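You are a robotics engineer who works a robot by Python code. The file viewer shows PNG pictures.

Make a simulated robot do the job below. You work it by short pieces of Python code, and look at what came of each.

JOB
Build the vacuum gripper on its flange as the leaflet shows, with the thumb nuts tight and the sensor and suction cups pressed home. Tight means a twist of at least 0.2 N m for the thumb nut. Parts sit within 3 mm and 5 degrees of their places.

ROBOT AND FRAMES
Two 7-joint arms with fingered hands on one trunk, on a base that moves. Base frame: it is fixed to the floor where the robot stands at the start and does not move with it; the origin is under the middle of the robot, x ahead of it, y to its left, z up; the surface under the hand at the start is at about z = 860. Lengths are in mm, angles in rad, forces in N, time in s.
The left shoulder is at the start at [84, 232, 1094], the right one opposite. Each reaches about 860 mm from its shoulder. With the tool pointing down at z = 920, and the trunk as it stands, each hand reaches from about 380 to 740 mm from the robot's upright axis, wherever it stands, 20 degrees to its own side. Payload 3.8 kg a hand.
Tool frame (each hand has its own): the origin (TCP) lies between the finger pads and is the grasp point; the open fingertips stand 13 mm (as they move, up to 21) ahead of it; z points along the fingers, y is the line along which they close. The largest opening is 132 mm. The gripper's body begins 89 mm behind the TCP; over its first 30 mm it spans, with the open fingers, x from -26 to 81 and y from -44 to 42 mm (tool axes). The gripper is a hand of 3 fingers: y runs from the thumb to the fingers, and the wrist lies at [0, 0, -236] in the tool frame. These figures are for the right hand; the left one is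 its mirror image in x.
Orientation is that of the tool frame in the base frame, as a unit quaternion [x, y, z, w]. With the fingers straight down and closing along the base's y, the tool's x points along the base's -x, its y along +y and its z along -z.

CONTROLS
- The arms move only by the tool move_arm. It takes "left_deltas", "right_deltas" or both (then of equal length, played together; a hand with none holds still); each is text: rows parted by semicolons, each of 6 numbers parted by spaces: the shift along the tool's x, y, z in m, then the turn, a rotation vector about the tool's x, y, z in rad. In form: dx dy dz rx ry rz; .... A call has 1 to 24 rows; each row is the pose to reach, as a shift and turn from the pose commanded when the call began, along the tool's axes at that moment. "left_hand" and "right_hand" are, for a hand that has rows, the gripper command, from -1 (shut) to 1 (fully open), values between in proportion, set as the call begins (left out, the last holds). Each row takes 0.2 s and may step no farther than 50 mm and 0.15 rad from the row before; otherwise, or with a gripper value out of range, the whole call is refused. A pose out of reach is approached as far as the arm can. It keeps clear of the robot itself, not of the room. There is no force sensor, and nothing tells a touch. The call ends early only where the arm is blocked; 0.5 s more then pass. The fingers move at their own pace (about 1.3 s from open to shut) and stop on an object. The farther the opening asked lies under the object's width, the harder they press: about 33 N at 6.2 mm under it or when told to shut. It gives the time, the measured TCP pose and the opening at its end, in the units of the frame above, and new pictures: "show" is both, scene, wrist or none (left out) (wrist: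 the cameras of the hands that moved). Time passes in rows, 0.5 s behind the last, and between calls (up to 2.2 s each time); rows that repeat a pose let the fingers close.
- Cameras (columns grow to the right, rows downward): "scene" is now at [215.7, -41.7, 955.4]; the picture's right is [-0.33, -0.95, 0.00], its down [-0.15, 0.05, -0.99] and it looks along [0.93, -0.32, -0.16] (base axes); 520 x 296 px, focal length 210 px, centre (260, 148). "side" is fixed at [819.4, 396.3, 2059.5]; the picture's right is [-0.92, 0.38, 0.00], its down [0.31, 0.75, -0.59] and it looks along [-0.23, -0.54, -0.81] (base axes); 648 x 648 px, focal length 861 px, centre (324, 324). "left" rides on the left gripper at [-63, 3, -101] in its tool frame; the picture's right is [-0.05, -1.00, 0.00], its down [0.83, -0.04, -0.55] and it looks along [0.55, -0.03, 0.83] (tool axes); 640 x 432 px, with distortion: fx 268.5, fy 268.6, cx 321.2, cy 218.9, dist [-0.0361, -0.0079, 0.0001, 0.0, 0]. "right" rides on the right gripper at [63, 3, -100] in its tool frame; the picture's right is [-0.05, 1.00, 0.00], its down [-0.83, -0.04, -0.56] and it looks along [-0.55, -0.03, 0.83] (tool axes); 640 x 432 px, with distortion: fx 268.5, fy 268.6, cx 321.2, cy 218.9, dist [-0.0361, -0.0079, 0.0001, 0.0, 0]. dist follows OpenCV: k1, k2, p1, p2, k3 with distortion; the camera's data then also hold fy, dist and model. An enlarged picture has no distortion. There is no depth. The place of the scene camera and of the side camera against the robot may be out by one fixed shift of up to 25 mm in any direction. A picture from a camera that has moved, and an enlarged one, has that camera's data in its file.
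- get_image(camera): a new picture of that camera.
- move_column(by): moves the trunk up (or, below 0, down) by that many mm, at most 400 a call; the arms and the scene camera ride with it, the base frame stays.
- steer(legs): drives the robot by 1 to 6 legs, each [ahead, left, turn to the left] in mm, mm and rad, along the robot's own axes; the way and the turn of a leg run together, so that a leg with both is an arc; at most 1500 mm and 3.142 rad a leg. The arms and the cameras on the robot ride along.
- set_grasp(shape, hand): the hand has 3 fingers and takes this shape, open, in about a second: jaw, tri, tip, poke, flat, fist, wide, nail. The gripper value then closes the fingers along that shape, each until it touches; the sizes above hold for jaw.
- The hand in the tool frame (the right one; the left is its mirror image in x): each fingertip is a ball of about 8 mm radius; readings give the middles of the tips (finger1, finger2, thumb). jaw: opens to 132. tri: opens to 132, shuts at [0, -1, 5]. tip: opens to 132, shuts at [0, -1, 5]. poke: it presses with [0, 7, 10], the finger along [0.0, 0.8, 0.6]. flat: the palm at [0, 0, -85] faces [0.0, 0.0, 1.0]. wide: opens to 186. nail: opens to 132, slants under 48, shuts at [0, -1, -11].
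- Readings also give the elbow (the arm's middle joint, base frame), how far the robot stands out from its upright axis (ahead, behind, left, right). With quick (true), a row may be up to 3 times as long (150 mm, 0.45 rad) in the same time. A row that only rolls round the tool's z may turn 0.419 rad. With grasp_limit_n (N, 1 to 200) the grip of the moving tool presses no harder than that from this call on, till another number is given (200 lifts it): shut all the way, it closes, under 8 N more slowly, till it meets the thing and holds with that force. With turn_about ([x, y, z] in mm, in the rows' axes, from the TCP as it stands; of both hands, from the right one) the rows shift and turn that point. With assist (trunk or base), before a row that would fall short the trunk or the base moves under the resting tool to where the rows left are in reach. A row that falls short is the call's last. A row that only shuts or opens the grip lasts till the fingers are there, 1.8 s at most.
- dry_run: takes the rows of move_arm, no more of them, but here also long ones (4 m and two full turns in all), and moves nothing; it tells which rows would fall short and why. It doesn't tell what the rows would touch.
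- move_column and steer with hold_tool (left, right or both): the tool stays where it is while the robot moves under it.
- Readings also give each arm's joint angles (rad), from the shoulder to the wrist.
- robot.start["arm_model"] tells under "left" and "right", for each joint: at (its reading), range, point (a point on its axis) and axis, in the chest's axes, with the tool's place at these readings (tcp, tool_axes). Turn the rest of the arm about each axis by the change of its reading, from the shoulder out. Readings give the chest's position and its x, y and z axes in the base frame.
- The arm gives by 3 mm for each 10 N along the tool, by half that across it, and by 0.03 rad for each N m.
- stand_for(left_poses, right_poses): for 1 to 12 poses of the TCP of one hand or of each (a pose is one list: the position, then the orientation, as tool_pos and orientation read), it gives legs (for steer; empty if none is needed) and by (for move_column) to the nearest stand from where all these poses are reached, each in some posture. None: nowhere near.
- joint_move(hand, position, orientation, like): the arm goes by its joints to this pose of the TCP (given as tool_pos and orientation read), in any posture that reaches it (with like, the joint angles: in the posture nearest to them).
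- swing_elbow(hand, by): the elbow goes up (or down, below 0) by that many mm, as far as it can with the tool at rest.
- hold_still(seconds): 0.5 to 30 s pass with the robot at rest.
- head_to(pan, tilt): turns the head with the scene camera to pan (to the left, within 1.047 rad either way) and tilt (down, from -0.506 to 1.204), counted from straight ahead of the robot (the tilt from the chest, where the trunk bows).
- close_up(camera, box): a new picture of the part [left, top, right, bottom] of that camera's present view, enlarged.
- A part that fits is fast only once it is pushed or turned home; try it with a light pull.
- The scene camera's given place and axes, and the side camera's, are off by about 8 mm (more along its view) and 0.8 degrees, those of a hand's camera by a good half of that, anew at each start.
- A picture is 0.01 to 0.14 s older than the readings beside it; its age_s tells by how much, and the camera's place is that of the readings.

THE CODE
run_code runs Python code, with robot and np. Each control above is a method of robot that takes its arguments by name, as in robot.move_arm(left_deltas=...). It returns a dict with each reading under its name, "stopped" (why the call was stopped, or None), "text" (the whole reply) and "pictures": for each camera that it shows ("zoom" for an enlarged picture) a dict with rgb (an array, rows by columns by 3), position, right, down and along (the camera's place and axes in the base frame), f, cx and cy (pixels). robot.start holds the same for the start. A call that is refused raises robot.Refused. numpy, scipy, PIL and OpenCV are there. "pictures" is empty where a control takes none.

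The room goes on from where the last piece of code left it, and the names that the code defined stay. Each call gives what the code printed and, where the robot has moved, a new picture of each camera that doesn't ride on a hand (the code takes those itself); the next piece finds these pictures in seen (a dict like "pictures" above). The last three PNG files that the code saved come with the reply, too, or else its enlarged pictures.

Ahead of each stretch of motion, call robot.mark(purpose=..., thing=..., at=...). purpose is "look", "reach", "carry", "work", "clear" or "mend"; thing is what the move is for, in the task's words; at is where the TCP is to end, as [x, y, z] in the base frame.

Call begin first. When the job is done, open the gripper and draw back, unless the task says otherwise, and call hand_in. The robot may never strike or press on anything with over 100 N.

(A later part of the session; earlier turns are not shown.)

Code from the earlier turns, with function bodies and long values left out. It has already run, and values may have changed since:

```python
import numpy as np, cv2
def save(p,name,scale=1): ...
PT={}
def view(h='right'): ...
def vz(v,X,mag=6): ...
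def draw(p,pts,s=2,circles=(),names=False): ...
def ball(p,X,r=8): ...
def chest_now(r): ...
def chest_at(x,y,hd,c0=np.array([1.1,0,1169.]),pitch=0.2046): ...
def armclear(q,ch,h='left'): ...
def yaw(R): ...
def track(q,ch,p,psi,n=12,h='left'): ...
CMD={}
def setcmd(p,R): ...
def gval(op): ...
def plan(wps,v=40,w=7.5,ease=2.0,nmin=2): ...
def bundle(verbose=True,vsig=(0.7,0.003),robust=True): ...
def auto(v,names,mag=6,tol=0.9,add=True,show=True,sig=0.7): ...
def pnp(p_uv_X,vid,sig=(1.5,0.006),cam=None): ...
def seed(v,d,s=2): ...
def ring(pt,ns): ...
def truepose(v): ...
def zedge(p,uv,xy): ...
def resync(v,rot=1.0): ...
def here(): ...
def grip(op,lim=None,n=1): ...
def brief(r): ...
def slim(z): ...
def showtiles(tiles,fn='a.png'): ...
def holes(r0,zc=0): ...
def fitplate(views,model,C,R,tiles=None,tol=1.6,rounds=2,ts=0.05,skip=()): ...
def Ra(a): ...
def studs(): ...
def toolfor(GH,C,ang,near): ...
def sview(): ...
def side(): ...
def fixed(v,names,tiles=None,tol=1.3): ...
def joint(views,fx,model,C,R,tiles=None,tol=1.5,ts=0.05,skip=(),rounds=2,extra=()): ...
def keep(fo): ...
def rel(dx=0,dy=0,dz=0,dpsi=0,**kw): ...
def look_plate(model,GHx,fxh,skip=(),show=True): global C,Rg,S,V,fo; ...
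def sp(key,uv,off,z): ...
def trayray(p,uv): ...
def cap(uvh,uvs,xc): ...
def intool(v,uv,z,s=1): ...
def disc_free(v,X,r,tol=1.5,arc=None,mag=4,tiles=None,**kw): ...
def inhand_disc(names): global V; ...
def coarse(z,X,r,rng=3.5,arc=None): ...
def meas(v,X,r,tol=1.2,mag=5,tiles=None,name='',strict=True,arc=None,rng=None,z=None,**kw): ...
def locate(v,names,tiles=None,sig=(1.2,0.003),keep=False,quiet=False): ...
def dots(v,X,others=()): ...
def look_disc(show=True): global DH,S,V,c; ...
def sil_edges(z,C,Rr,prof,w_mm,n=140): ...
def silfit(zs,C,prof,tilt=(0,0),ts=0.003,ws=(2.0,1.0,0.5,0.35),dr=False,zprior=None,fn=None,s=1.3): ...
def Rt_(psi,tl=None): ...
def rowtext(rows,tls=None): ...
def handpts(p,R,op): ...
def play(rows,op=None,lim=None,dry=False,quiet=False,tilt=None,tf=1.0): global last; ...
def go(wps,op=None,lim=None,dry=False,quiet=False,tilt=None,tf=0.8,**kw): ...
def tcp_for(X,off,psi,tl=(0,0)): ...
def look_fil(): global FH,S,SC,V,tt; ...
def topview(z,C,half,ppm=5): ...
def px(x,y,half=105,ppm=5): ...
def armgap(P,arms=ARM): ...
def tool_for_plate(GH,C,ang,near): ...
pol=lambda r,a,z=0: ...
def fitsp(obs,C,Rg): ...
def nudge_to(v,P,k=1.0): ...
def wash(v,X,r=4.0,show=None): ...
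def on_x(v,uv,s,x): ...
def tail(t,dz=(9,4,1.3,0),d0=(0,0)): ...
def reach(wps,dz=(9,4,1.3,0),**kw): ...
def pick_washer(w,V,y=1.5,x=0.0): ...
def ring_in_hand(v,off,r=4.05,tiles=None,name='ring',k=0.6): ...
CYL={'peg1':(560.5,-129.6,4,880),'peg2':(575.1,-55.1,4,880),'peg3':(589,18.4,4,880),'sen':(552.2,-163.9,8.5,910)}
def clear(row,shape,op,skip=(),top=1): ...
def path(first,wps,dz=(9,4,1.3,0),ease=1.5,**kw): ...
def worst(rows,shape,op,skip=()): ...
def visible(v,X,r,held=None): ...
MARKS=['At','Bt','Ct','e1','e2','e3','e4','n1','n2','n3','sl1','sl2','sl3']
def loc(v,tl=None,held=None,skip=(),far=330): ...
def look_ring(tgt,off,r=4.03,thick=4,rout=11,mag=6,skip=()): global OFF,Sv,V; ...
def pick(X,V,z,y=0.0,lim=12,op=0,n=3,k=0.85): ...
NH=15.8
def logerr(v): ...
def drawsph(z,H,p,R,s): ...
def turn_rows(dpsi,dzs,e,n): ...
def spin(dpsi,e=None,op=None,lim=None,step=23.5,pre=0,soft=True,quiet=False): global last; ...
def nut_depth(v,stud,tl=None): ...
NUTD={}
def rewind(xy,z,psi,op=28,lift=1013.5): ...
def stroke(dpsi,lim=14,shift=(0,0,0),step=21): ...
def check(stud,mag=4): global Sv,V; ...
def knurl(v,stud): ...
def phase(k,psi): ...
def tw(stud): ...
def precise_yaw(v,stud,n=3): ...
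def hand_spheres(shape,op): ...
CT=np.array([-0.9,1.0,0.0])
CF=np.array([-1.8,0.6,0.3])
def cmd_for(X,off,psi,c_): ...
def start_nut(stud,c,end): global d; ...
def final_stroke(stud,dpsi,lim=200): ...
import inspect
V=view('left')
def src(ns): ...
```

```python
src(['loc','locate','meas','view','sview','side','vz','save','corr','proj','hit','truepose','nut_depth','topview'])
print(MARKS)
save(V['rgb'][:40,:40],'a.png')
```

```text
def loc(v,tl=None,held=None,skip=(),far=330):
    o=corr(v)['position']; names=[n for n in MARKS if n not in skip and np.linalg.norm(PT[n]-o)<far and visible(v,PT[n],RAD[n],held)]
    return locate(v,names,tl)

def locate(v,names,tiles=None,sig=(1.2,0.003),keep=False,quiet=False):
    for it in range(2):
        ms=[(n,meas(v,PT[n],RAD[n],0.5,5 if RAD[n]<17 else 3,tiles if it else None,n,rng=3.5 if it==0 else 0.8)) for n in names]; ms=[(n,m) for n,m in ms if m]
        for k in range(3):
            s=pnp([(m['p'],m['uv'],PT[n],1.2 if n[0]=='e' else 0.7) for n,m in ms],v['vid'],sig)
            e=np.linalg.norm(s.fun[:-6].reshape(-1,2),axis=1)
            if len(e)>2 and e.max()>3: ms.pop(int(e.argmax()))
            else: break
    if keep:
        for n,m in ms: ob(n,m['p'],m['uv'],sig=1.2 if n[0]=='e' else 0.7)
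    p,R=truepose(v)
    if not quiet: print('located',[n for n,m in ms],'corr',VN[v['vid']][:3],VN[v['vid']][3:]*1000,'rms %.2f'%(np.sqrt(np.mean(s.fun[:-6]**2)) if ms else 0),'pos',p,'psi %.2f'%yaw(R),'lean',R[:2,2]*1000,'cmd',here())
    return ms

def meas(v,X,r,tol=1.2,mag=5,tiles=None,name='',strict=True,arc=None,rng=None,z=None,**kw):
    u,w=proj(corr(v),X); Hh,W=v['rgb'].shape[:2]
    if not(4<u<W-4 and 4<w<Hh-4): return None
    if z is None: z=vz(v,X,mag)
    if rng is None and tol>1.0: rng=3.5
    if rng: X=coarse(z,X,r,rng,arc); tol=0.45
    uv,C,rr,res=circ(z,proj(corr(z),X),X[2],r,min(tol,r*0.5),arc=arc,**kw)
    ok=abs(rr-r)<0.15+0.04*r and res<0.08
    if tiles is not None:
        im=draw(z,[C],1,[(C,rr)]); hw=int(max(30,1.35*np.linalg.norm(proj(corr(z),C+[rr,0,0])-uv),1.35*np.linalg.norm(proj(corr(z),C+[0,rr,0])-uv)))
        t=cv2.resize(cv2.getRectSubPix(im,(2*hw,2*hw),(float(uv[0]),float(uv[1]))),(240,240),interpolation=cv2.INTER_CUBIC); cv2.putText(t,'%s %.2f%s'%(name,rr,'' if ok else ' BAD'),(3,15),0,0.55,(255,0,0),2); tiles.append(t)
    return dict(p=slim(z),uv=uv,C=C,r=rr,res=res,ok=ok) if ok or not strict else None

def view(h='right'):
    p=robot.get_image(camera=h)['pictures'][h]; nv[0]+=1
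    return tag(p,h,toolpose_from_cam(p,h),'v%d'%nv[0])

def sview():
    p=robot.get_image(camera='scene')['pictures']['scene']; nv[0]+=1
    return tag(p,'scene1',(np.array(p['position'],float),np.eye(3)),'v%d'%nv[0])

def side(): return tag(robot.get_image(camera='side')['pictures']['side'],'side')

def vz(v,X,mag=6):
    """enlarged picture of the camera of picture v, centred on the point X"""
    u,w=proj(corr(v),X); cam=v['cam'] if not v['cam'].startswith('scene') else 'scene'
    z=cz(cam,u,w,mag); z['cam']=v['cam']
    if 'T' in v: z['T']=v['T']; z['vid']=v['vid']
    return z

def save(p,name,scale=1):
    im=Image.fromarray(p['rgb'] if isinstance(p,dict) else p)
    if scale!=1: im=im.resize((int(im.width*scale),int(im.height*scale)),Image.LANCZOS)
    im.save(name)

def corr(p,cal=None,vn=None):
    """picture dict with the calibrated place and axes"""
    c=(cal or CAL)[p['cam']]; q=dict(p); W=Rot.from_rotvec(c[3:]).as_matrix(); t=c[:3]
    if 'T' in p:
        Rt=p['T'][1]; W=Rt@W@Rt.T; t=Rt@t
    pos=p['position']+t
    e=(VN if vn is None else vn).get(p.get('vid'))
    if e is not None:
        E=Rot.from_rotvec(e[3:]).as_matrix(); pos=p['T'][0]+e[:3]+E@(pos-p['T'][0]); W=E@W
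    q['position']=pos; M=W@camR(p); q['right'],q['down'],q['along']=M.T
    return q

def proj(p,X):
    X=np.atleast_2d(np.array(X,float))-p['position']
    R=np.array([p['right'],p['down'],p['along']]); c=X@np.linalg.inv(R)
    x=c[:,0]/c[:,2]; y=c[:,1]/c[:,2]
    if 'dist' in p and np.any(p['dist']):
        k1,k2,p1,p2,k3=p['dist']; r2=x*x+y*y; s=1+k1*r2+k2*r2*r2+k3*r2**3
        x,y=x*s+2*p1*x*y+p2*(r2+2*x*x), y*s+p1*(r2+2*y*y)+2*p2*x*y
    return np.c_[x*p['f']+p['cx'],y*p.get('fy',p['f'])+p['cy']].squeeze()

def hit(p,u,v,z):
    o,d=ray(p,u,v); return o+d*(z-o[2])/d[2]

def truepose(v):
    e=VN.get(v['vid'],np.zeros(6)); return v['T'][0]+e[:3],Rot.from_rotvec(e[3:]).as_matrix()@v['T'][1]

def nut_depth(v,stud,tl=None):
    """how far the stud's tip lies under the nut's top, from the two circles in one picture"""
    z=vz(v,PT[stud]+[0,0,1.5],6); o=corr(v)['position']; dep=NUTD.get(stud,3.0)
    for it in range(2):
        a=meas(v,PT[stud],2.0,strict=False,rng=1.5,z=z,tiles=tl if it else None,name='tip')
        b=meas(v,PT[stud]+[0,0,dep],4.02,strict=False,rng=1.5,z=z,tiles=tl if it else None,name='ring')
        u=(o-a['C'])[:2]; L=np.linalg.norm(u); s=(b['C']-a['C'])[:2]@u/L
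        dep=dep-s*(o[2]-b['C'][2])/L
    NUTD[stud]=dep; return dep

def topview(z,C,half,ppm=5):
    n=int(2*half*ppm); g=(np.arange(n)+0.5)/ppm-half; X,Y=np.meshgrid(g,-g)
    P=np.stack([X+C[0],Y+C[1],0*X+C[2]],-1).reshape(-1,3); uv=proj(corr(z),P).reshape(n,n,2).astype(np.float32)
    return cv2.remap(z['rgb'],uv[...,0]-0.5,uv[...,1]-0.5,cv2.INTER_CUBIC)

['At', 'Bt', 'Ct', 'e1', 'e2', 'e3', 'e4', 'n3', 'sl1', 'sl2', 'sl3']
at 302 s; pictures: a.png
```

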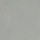

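```python
robot.mark(purpose='work',thing='thumb nut',at=[float(x) for x in CMD['p'].round()])
check('Bt'); tw('Bt')
h=here()
play([h,h]+[h+[0,0,0,-x] for x in (5,12,20,28,36,43,48,51)],op=0,lim=200)
check('Bt'); tw('Bt')
y0=precise_yaw(V,'Bt',3); print(y0, 'cmd',CMD['psi'])
```

```text
located ['At', 'Ct', 'e1', 'e4'] corr [ 0.12  0.52 -0.41] [0.81 0.15 0.15] rms 0.06 pos [ 451.71 -368.44 1003.98] psi -83.33 lean [-2.21  2.25] cmd [ 453.35 -368.77 1004.9   -83.  ]
stud in tool [-0.01 -0.16 -0.57] depth 0.01 err [-1.64  0.33 -0.92]
knurl 8.9 (amp 2.3) hand lag -0.33
t 304.1 pos [455.6, -365.0, 1004.0] cmd [ 453.4 -368.8 1004.9] psi -133.9/-134.0 lean [6. 2.] open 18.1 tips [[-12.2, 17.4, 6.3], [11.7, 5.6, 2.0], [0.6, -17.5, 2.3]]
   q [ 1.61  1.2  -1.18  1.98 -1.42  1.6  -2.36] elbow [419.3, -72.4, 1229.0] leaf 179  
located ['At', 'Ct'] corr [ 0.05 -0.89 -0.24] [ 0.07 -0.09  0.55] rms 0.02 pos [ 454.05 -364.5  1003.39] psi -134.11 lean [3.89 4.28] cmd [ 453.35 -368.77 1004.9  -134.  ]
stud in tool [-4.58  0.97 -1.19] depth 0.03 err [ 0.7   4.27 -1.51]
knurl 9.0 (amp 1.7) hand lag -0.11
(np.float64(-134.11268243618318), np.float64(0.0011509294474798062), ['At', 'Ct', 'Bt']) cmd -134.0
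at 304 s; pictures: scene, side, a.png, b.png, c.png
```

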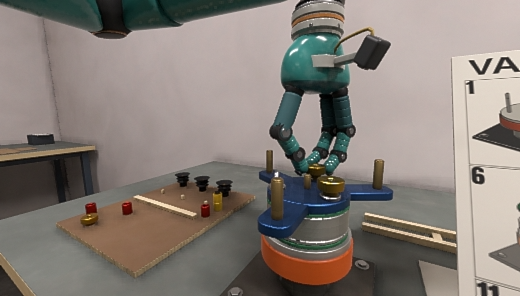

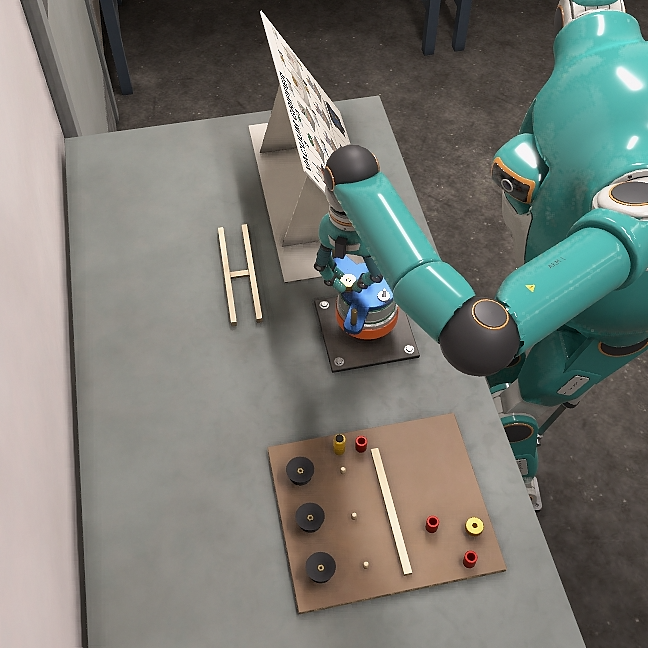

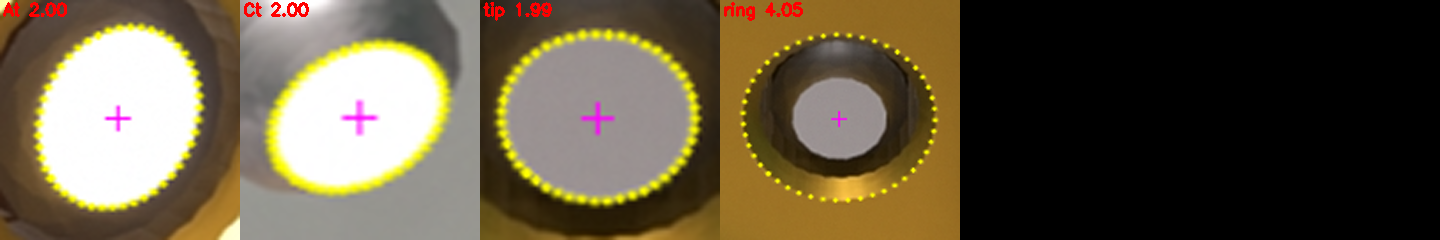

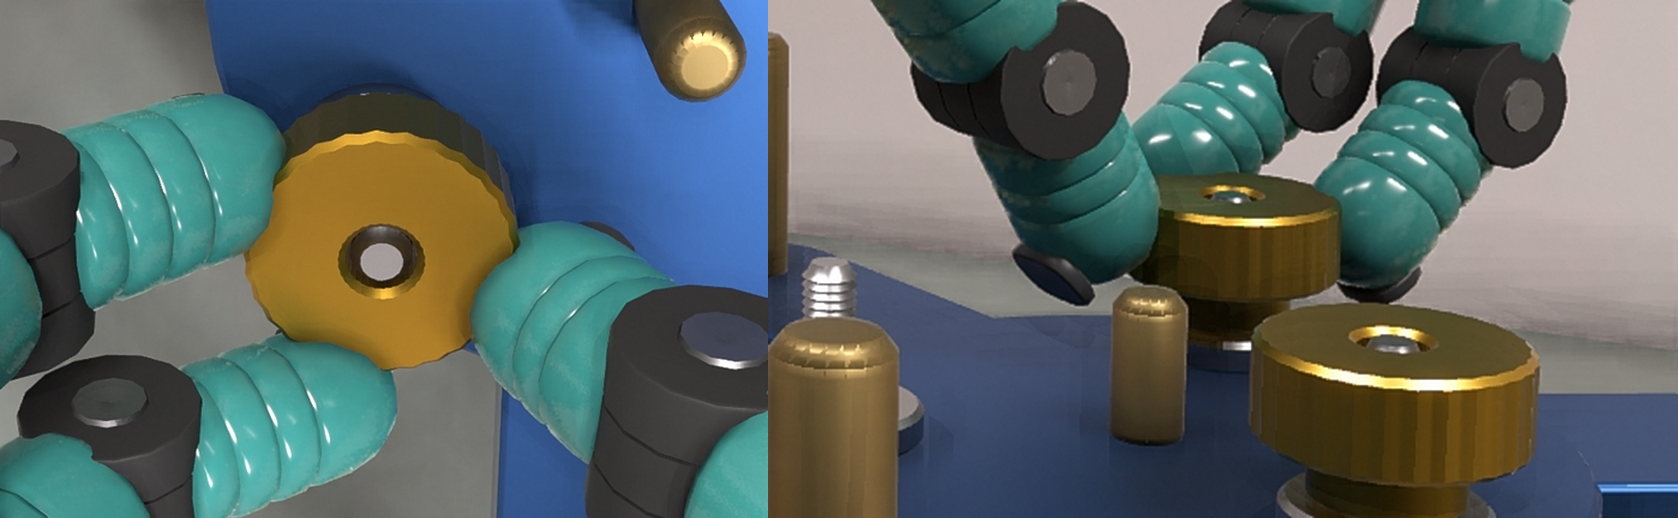

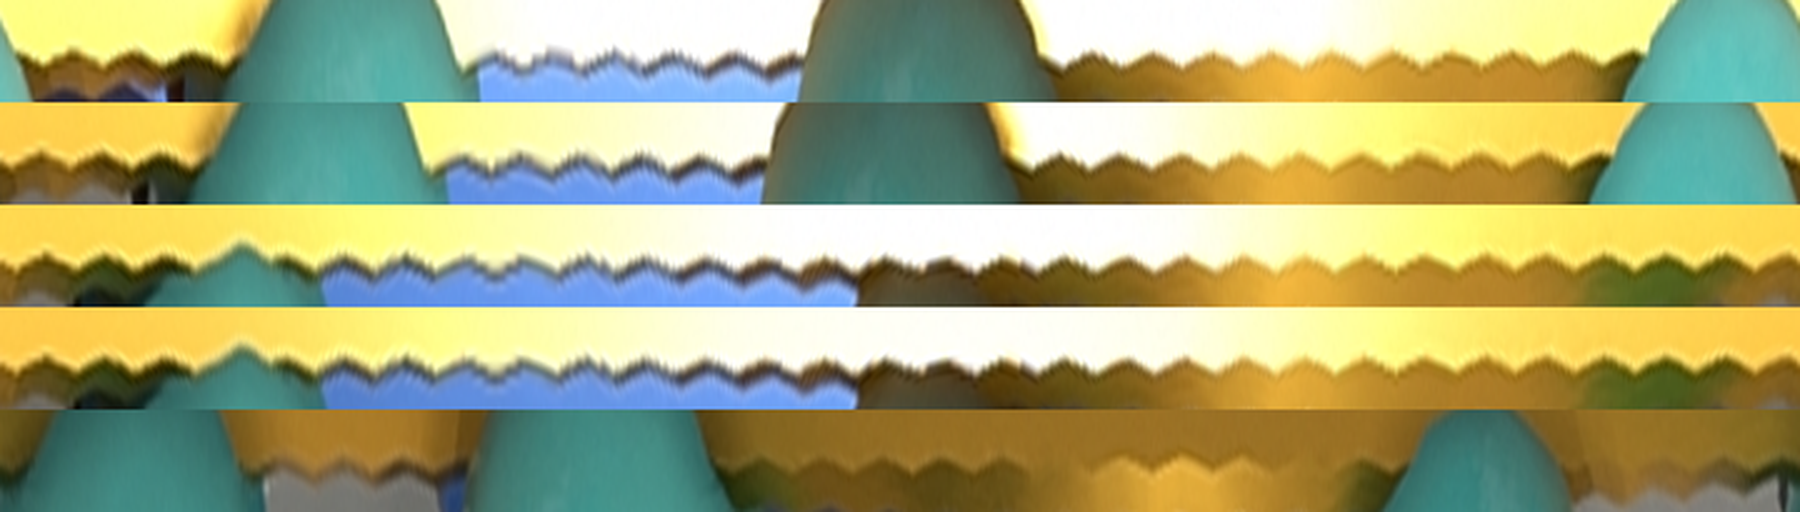

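```python
CYL['Bt']=(PT['Bt'][0],PT['Bt'][1],13.2,1004.8)
h=here(); t=cmd_for(PT['n3'],[1.3,1.5,-0.7],30,CT); print(t)
first=[h,h+[0,0,4,0],h+[0,0,16,1]]
rows=path(first,[np.r_[455,-345,1055,-112],np.r_[445,-200,1050,-60],np.r_[426,5,965,15],t],dz=(9,4,1.3,0),w=8.2)
print(len(rows)); print(rows.round(0))
print([clear(r,'jaw',36,skip=('n3','Bt'))[0] for r in rows])
play(rows,op=36,dry=True)
save(V['rgb'][:40,:40],'a.png')
```

```text
[423.57  28.14 885.37  30.  ]
29
[[ 453. -369. 1005. -134.]
 [ 453. -369. 1009. -134.]
 [ 453. -369. 1021. -133.]
 [ 454. -367. 1027. -130.]
 [ 455. -360. 1045. -122.]
 [ 455. -349. 1054. -115.]
 [ 455. -335. 1055. -107.]
 [ 454. -317. 1055.  -99.]
 [ 452. -294. 1054.  -91.]
 [ 450. -270. 1053.  -83.]
 [ 449. -245. 1052.  -75.]
 [ 447. -221. 1051.  -67.]
 [ 445. -198. 1050.  -59.]
 [ 443. -175. 1047.  -51.]
 [ 441. -152. 1043.  -43.]
 [ 439. -129. 1037.  -35.]
 [ 437. -106. 1030.  -28.]
 [ 435.  -82. 1021.  -20.]
 [ 432.  -60. 1011.  -12.]
 [ 430.  -38. 1000.   -4.]
 [ 428.  -18.  987.    4.]
 [ 427.   -1.  972.   12.]
 [ 425.   14.  951.   20.]
 [ 424.   25.  916.   28.]
 [ 424.   28.  903.   30.]
 [ 424.   28.  894.   30.]
 [ 424.   28.  889.   30.]
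 [ 424.   28.  887.   30.]
 [ 424.   28.  885.   30.]]
[(9.3, 'P0'), (10.0, 'P0'), (15.9, 'P0'), (20.8, 'P0'), (37.1, 'P0'), (43.5, 'Ct'), (35.1, 'Pc'), (26.5, 'Pc'), (25.1, 'Pc'), (30.3, 'Pc'), (50.0, 'Pc'), (74.6, 'Pc'), (94.5, 'Pc'), (110.6, 'Pc'), (127.3, 'Pc'), (143.1, 'Pc'), (146.7, 'sl2'), (129.8, 'sl2'), (113.3, 'sl2'), (99.5, 'sl2'), (88.1, 'sl2'), (76.2, 'sl3'), (53.5, 'sl3'), (24.1, 'sl3'), (18.3, 'sl3'), (17.0, 'sl3'), (17.0, 'sl3'), (17.0, 'sl3'), (17.0, 'sl3')]
29 rows; hand to leaflet 65 every row is in reach
at 304 s; pictures: scene, side, a.png
```

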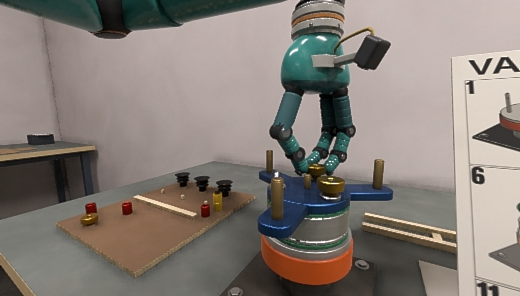

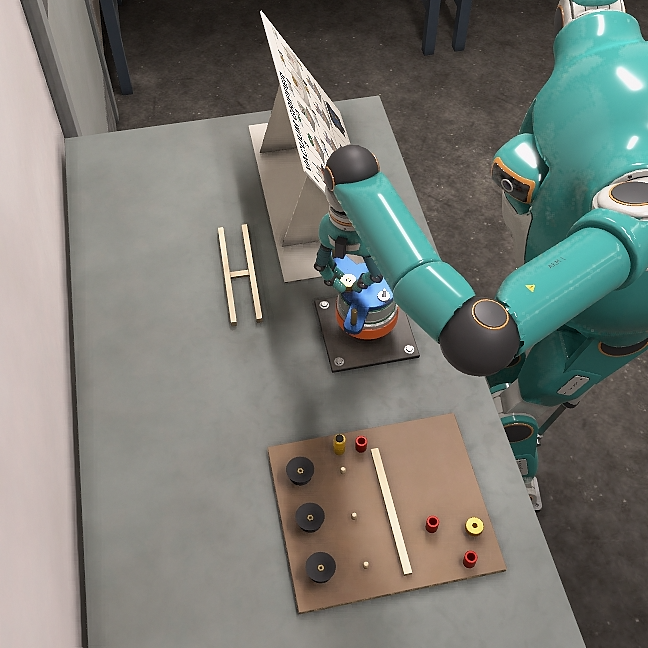

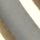

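```python
robot.mark(purpose='clear',thing='thumb nut',at=[453.,-369.,1022.])
play([h,h+[0,0,5,0],h+[0,0,17,3]],op=34,quiet=True)
robot.mark(purpose='reach',thing='thumb nut',at=[float(x) for x in t[:3].round()])
rows=path([],[np.r_[455,-345,1055,-112],np.r_[445,-200,1050,-60],np.r_[426,5,965,15],t+[0,0,8,0]],dz=(3,0),w=8.3,ease=1.2)
print(len(rows),worst(rows,'jaw',36,skip=('n3',)))
play(rows,op=36)
V=view('left'); tl=[]; loc(V,tl); p,R=truepose(V); print('nut in tool',R.T@(PT['n3']-p)); showtiles(tl); save(draw(V,['n3']),'b.png')
```

```text
23 (17.0, 'sl3')
t 310.9 pos [422.8, 28.1, 894.2] cmd [423.6  28.1 893.4] psi 29.9/30.0 lean [2. 1.] open 36.0 tips [[-11.5, 26.6, 4.6], [12.3, 26.1, 5.7], [0.1, -26.8, 3.8]]
   q [ 1.25  2.18 -1.66  2.06 -1.36  0.94 -0.57] elbow [188.9, 115.1, 1300.0] leaf 458  
located ['n3', 'sl2', 'sl3'] corr [ 0.1  -0.73 -0.39] [-0.65 -2.08 -0.99] rms 0.57 pos [424.97  28.5  893.36] psi 29.86 lean [5.86 0.67] cmd [423.57  28.14 893.37  30.  ]
nut in tool [1.72 1.71 7.28]
at 311 s; pictures: scene, side, a.png, b.png
```

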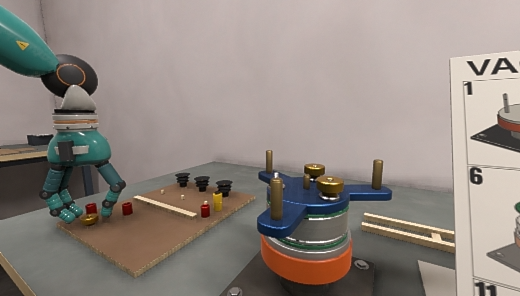

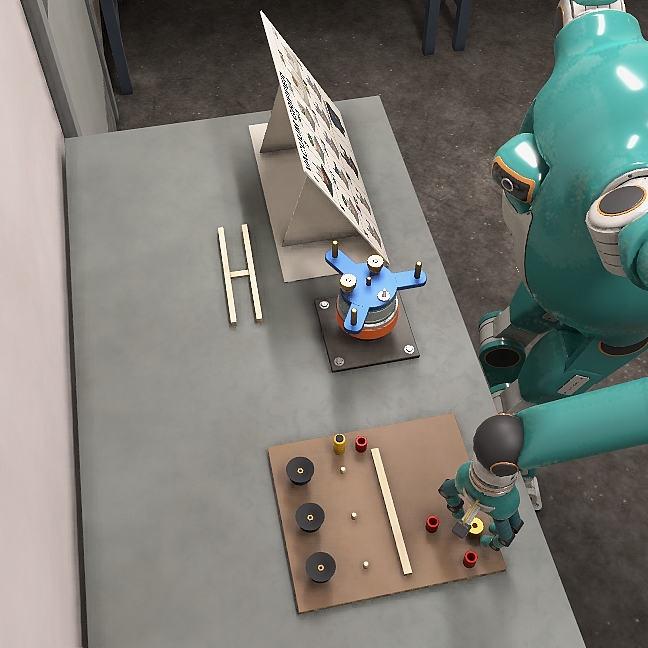

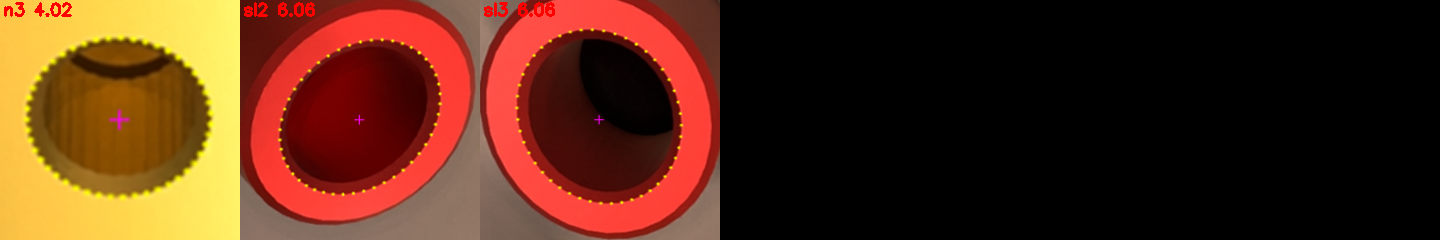

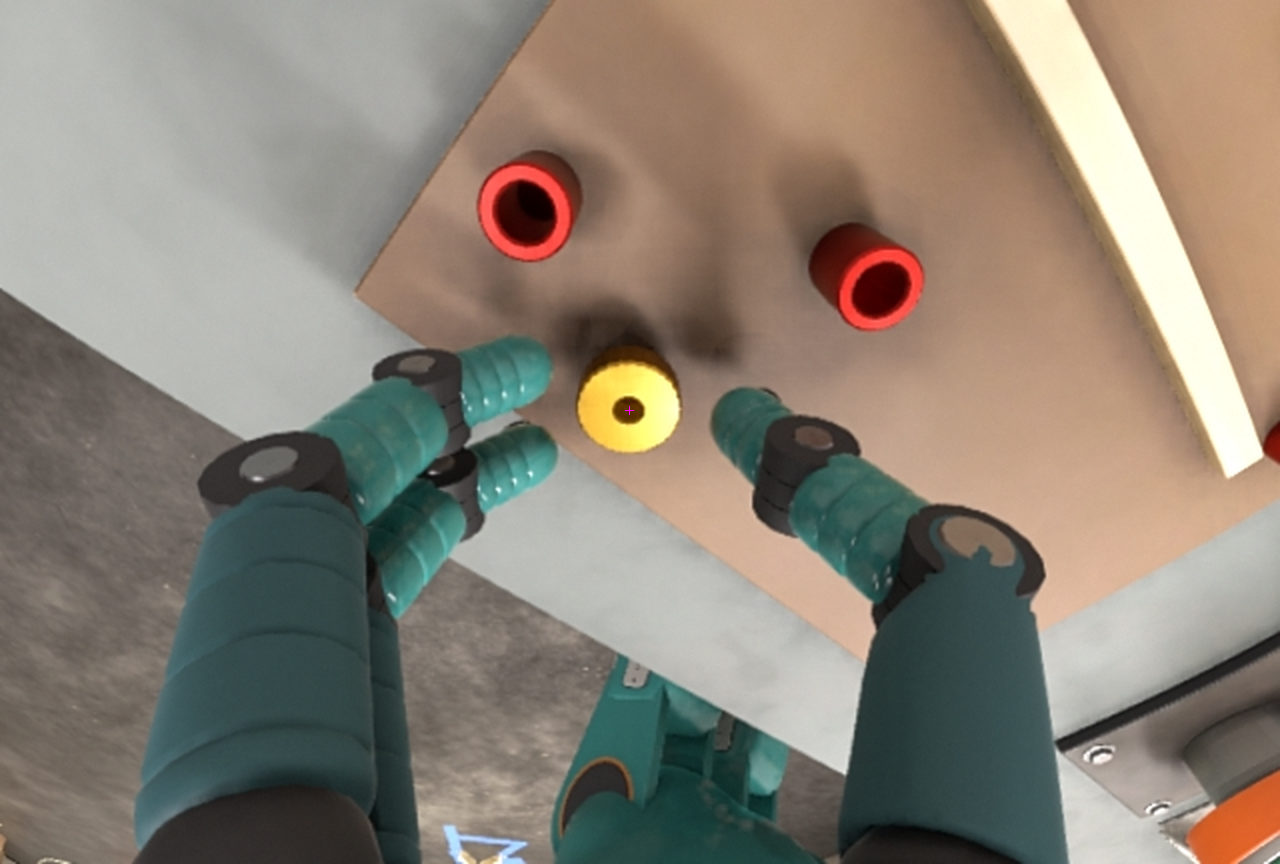

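```python
h=here()
play([h+[0,0,-z,0] for z in (3,6.3,8)],quiet=True)
play([here()]*3,op=0,lim=12)
V=view('left'); tl=[]; loc(V,tl,skip=('n3',)); OFF,m=ring_in_hand(V,[1.3,1.5,-0.7],4.02,tl); print(OFF,m['r'],m['res']); showtiles(tl)
save(vz(V,PT['n3'],3),'b.png')
```

```text
t 313.4 pos [423.4, 28.6, 886.5] cmd [423.6  28.1 885.4] psi 29.9/30.0 lean [2. 1.] open 17.1 tips [[-12.2, 16.2, 5.2], [12.6, 17.3, 5.1], [0.1, -17.6, 4.1]]
   q [ 1.23  2.17 -1.67  2.05 -1.37  0.92 -0.56] elbow [195.8, 113.8, 1298.5] leaf 458  
located ['sl2', 'sl3'] corr [-0.01 -0.11 -0.03] [-0.1  -0.03 -0.47] rms 0.02 pos [425.4   28.68 885.13] psi 29.83 lean [ 4.59 -0.61] cmd [423.57  28.14 885.37  30.  ]
[ 2.28  3.11 -0.93] 4.034275753634992 0.025896779353894228
at 313 s; pictures: scene, side, a.png, b.png
```

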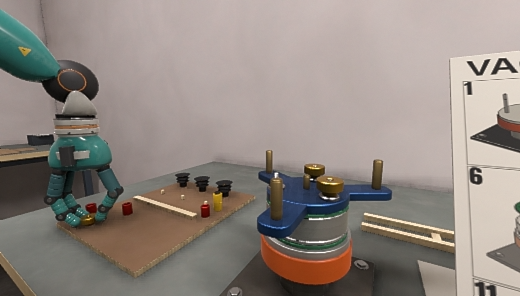

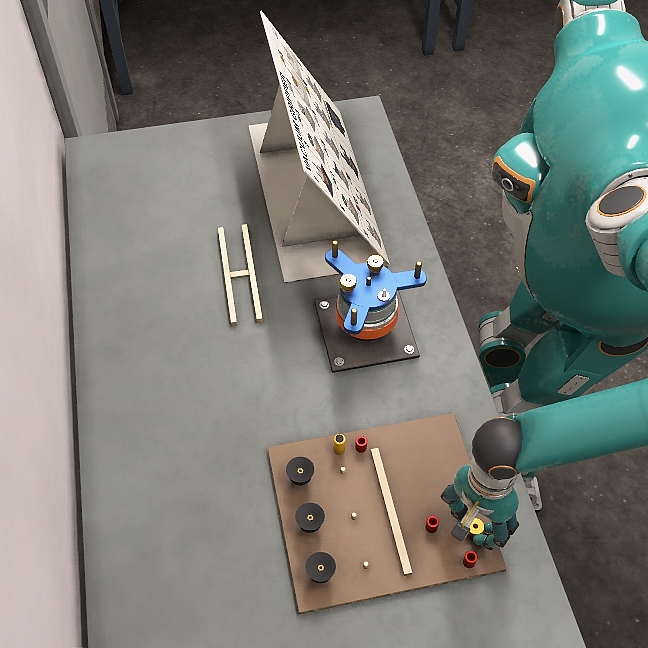

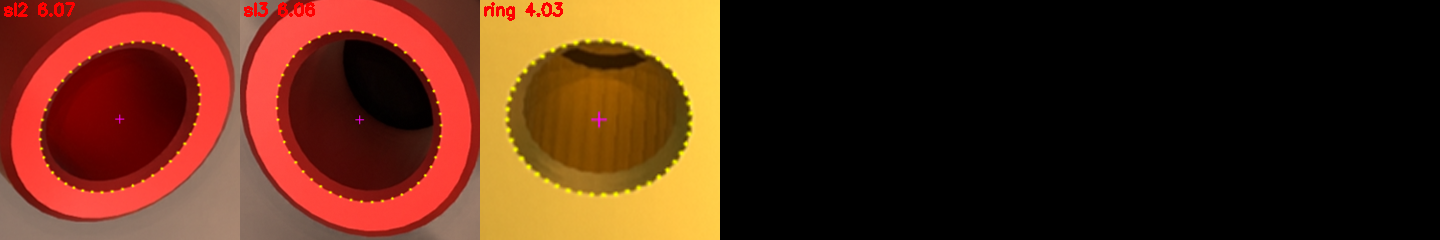

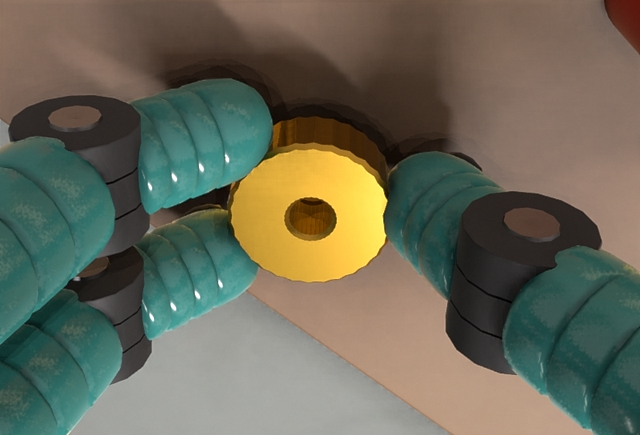

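```python
MARKS.remove('n3'); CYL.pop('n3')
t=cmd_for(PT['Ct']+[0,0,NH+3.5],OFF,160,CF); print(t)
h=here()
rows=path([h+[0,0,3,0],h+[0,0,11,0]],[np.r_[424,10,960,42],np.r_[418,-150,1050,92],np.r_[410,-305,1062,148],t],dz=(4,1.3,0),w=8.3,ease=1.2)
print(len(rows),worst(rows,'jaw',18,skip=('Ct',))); print(rows.round(0)); play(rows,dry=True)
robot.mark(purpose='carry',thing='thumb nut',at=[float(x) for x in t[:3].round()])
assert len(rows)<=24
play(rows)
d=look_ring('Ct',OFF,r=4.02,thick=NH,rout=16,mag=4)
```

```text
[ 408.37 -328.77 1022.62  160.  ]
23 (11.7, 'P0')
[[ 424.   28.  888.   30.]
 [ 424.   28.  896.   30.]
 [ 424.   26.  912.   32.]
 [ 424.   16.  948.   39.]
 [ 424.   -1.  975.   47.]
 [ 423.  -24.  995.   55.]
 [ 422.  -50. 1012.   62.]
 [ 421.  -77. 1027.   70.]
 [ 420. -105. 1038.   78.]
 [ 419. -131. 1046.   86.]
 [ 418. -156. 1051.   94.]
 [ 417. -179. 1053.  102.]
 [ 416. -202. 1056.  110.]
 [ 414. -225. 1058.  117.]
 [ 413. -247. 1059.  125.]
 [ 412. -268. 1061.  133.]
 [ 411. -289. 1062.  141.]
 [ 410. -307. 1062.  149.]
 [ 409. -323. 1046.  157.]
 [ 408. -329. 1036.  160.]
 [ 408. -329. 1027.  160.]
 [ 408. -329. 1024.  160.]
 [ 408. -329. 1023.  160.]]
23 rows; hand to leaflet 86 every row is in reach
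t 318.3 pos [405.9, -328.7, 1023.8] cmd [ 408.4 -328.8 1022.6] psi 160.0/160.0 lean [2. 2.] open 17.4 tips [[-11.7, 14.5, 4.6], [12.6, 17.3, 5.1], [0.1, -17.6, 4.1]]
   q [ 1.61  1.35 -1.13  2.2  -1.34  1.59  2.86] elbow [395.4, -27.4, 1243.6] leaf 227  
located ['Bt', 'e3'] corr [ 0.66 -0.36 -1.1 ] [-1.24 -0.69  0.43] rms 0.15 pos [ 405.88 -326.77 1021.72] psi 159.78 lean [2.29 2.11] cmd [ 408.37 -328.77 1022.62  160.  ]
in hand [ 2.56  2.63 -0.79] r 4.01 res 0.03 | bottom centre minus target [ 0.43 -0.11  2.15]
at 318 s; pictures: scene, side, b.png, a.png
```

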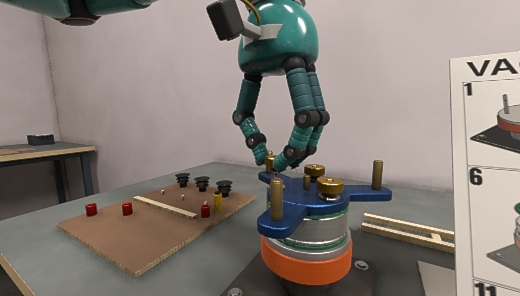

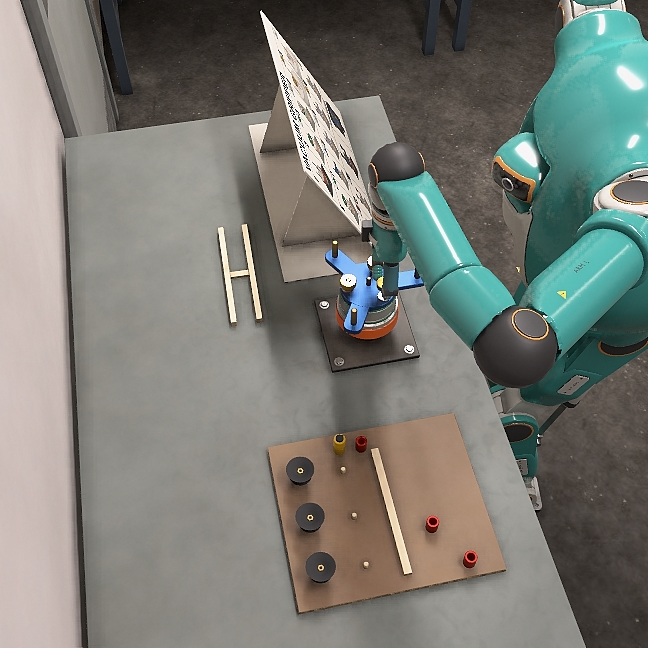

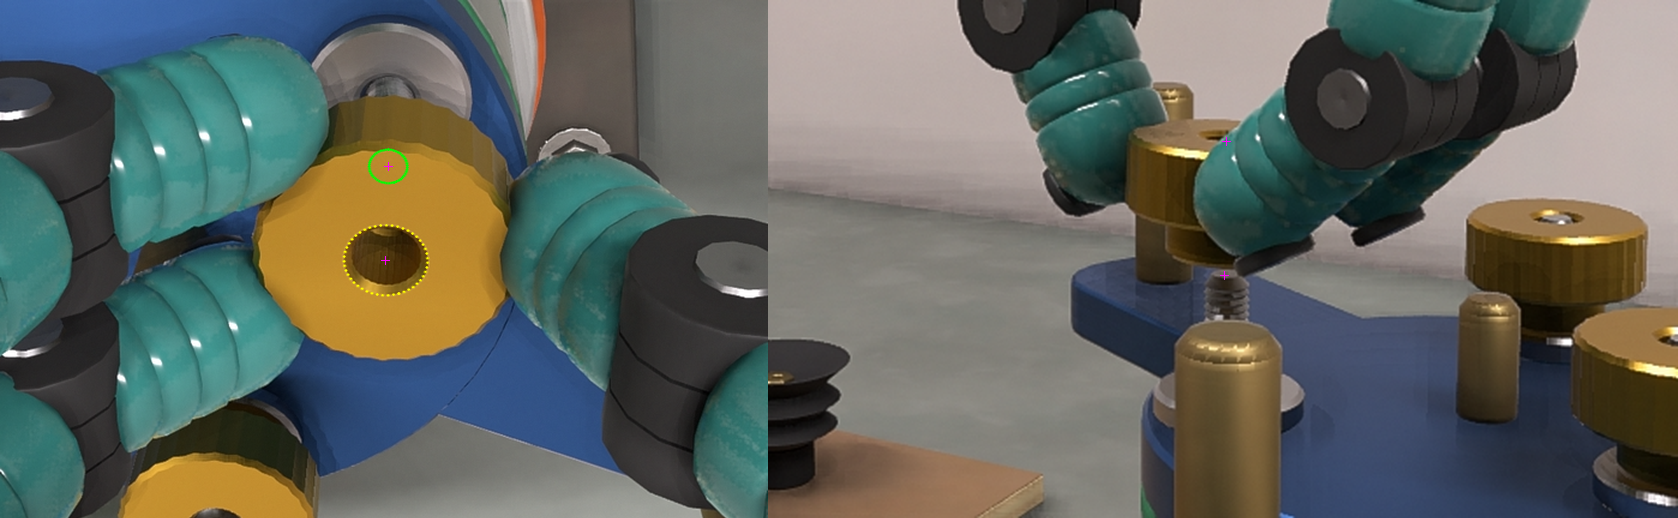

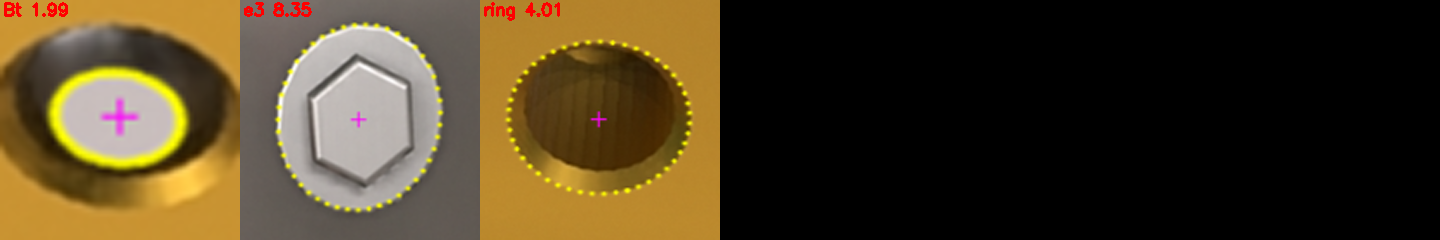

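```python
start_nut('Ct',-0.75*d[:2],-170)
```

```text
located ['Bt', 'e3', 'sl1'] corr [ 0.69 -0.41 -0.58] [-0.41  0.13  0.27] rms 0.37 pos [ 406.27 -326.82 1017.48] psi 159.83 lean [1.92 2.28] cmd [ 408.05 -328.68 1018.12  160.  ]
in hand [ 2.73  2.61 -0.57] r 4.02 res 0.04 | bottom centre minus target [ 0.99 -0.2  -2.3 ]
t 324.8 pos [404.5, -328.8, 1007.7] cmd [ 407.1 -329.2 1007.5] psi -170.1/-170.0 lean [-4. -0.] open 17.7 tips [[-11.7, 14.5, 4.6], [12.1, 17.0, 5.1], [0.1, -16.8, 3.8]]
   q [ 1.37  1.26 -0.87  2.2  -1.42  1.72 -2.88] elbow [407.0, -34.5, 1189.9] leaf 219  
located ['At', 'e3', 'e4'] corr [ 0.78 -0.94 -0.22] [-1.21 -1.97  0.37] rms 0.18 pos [ 404.7  -328.02 1006.26] psi -170.27 lean [-2.83 -2.02] cmd [ 407.15 -329.16 1007.52 -170.  ]
stud in tool [1.88 2.35 1.72] depth 3.21 err [-2.45  1.14 -1.25]
at 325 s; pictures: scene, side, a.png, b.png
```

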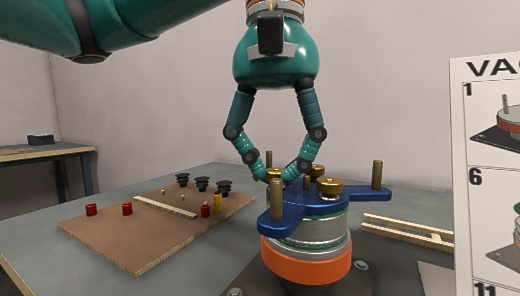

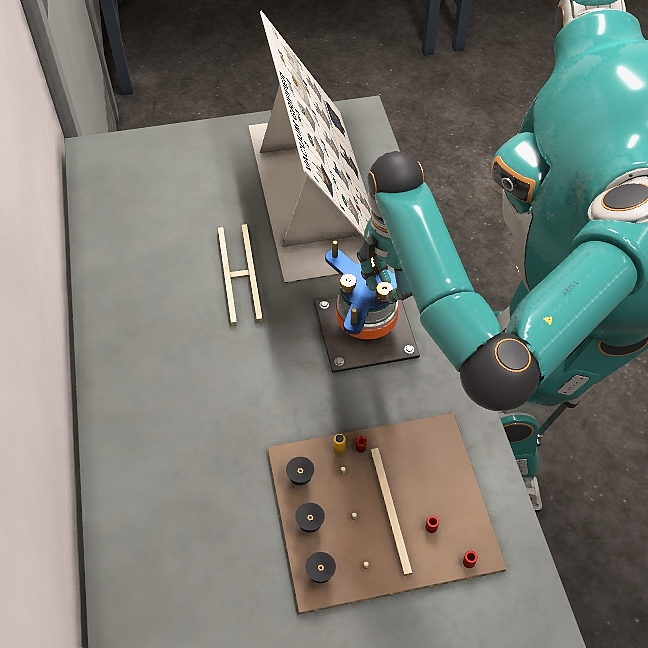

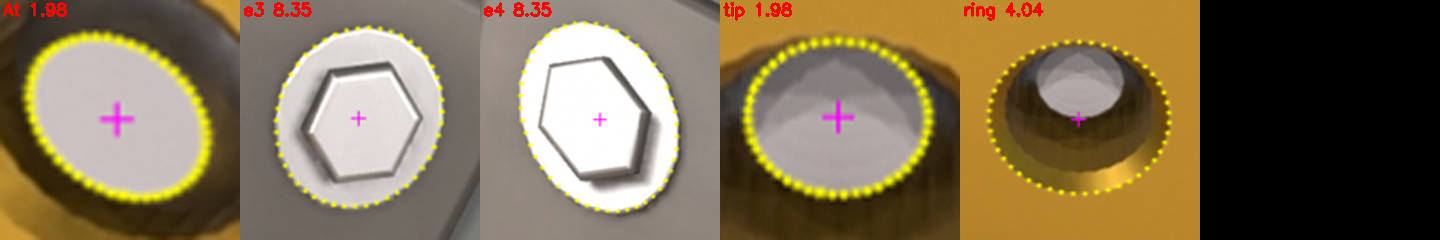

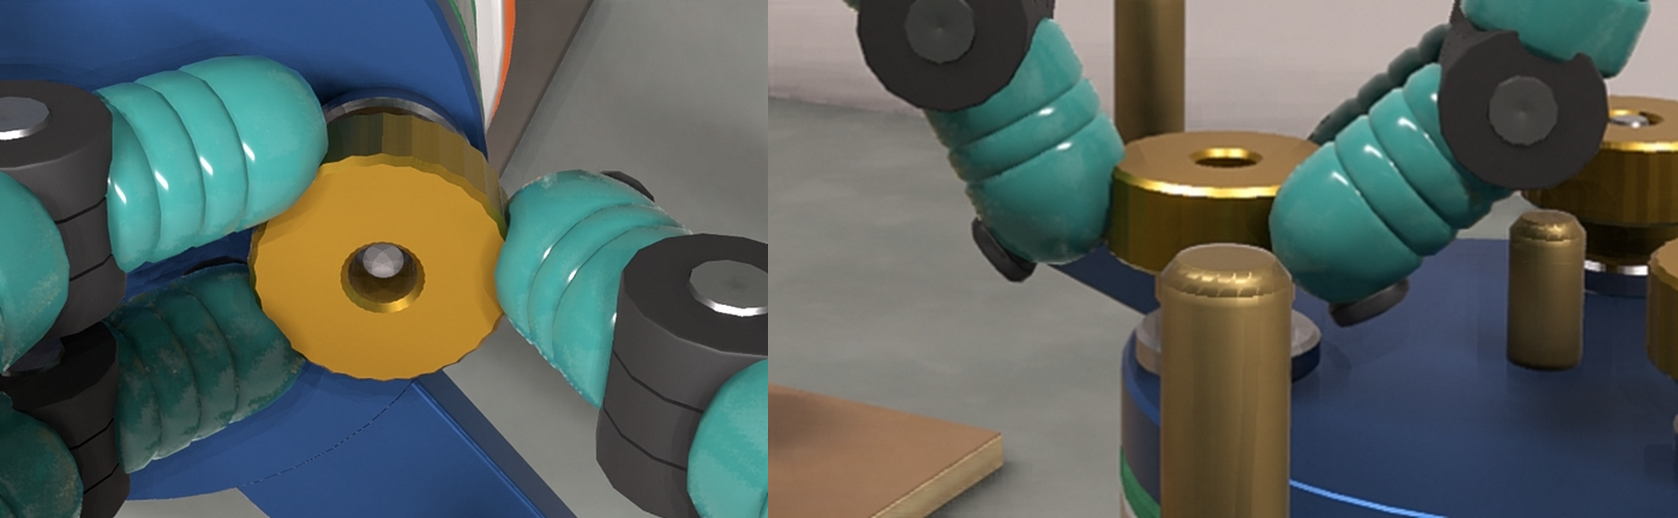

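```python
XYC=PT['Ct'][:2]-np.array([-2.0,0.7])
def rewind2(xy,z,psi,op=29,op1=21.5,lift=1014):
    h=here(); play([h,np.r_[xy,lift,h[3]+3]],op=op1,quiet=True)
    h=here(); n=int(np.ceil(abs(psi-5-h[3])/23.5))
    return play([np.r_[xy,lift,a] for a in np.linspace(h[3],psi-5,n+1)[1:]]+[np.r_[xy,z+1.5,psi],np.r_[xy,z,psi]],op=op)
for ps in (140,145,150,155): print(ps,clear(np.r_[PT['Ct'][:2],1004.2,ps],'jaw',29,skip=('Ct',),top=2))
print(clear(np.r_[PT['Ct'][:2],1004.5,-170],'jaw',21.5,skip=('Ct',),top=2), min(clear(np.r_[PT['Ct'][:2],1013,a],'jaw',29,skip=('Ct',))[0] for a in range(-170,150,5)))
robot.mark(purpose='work',thing='thumb nut',at=[float(x) for x in np.r_[XYC,1007].round()])
rewind2(XYC,1004.55+3.21-0.4,150); stroke(-320,lim=14,step=22); NUTD['Ct']=2.3; check('Ct')
```

```text
140 [(1.2, 'At'), (4.3, 'P0')]
145 [(0.5, 'At'), (1.9, 'P0')]
150 [(-0.3, 'P0'), (0.2, 'At')]
155 [(-2.4, 'P0'), (0.3, 'At')]
[(0.4, 'P0'), (2.5, 'At')] (1.2, 'P0')
t 329.3 pos [408.2, -330.8, 1008.3] cmd [ 408.9 -330.7 1007.4] psi 149.9/150.0 lean [-1. -2.] open 28.0 tips [[-12.3, 22.0, 5.5], [12.1, 23.7, 4.4], [-0.4, -22.7, 4.1]]
   q [ 1.61  1.35 -1.18  2.2  -1.36  1.55  2.68] elbow [399.8, -34.4, 1243.9] leaf 217  
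t 333.7 pos [407.0, -329.8, 1007.6] cmd [ 408.9 -330.7 1007.4] psi -170.2/-170.0 lean [-3.  6.] open 16.6 tips [[-12.0, 16.0, 6.0], [12.1, 14.0, 5.1], [-0.6, -17.9, 3.8]]
   q [ 1.38  1.26 -0.89  2.19 -1.42  1.72 -2.88] elbow [407.2, -34.5, 1195.0] leaf 216  
located ['At', 'e3', 'e4'] corr [ 0.49 -0.38  0.29] [-0.68  0.17  3.21] rms 0.28 pos [ 406.48 -328.67 1006.09] psi -170.04 lean [-1.18  4.54] cmd [ 408.94 -330.72 1007.36 -170.  ]
stud in tool [0.22 1.41 1.54] depth 2.32 err [-2.46  2.05 -1.27]
at 334 s; pictures: scene, side, a.png, b.png
```

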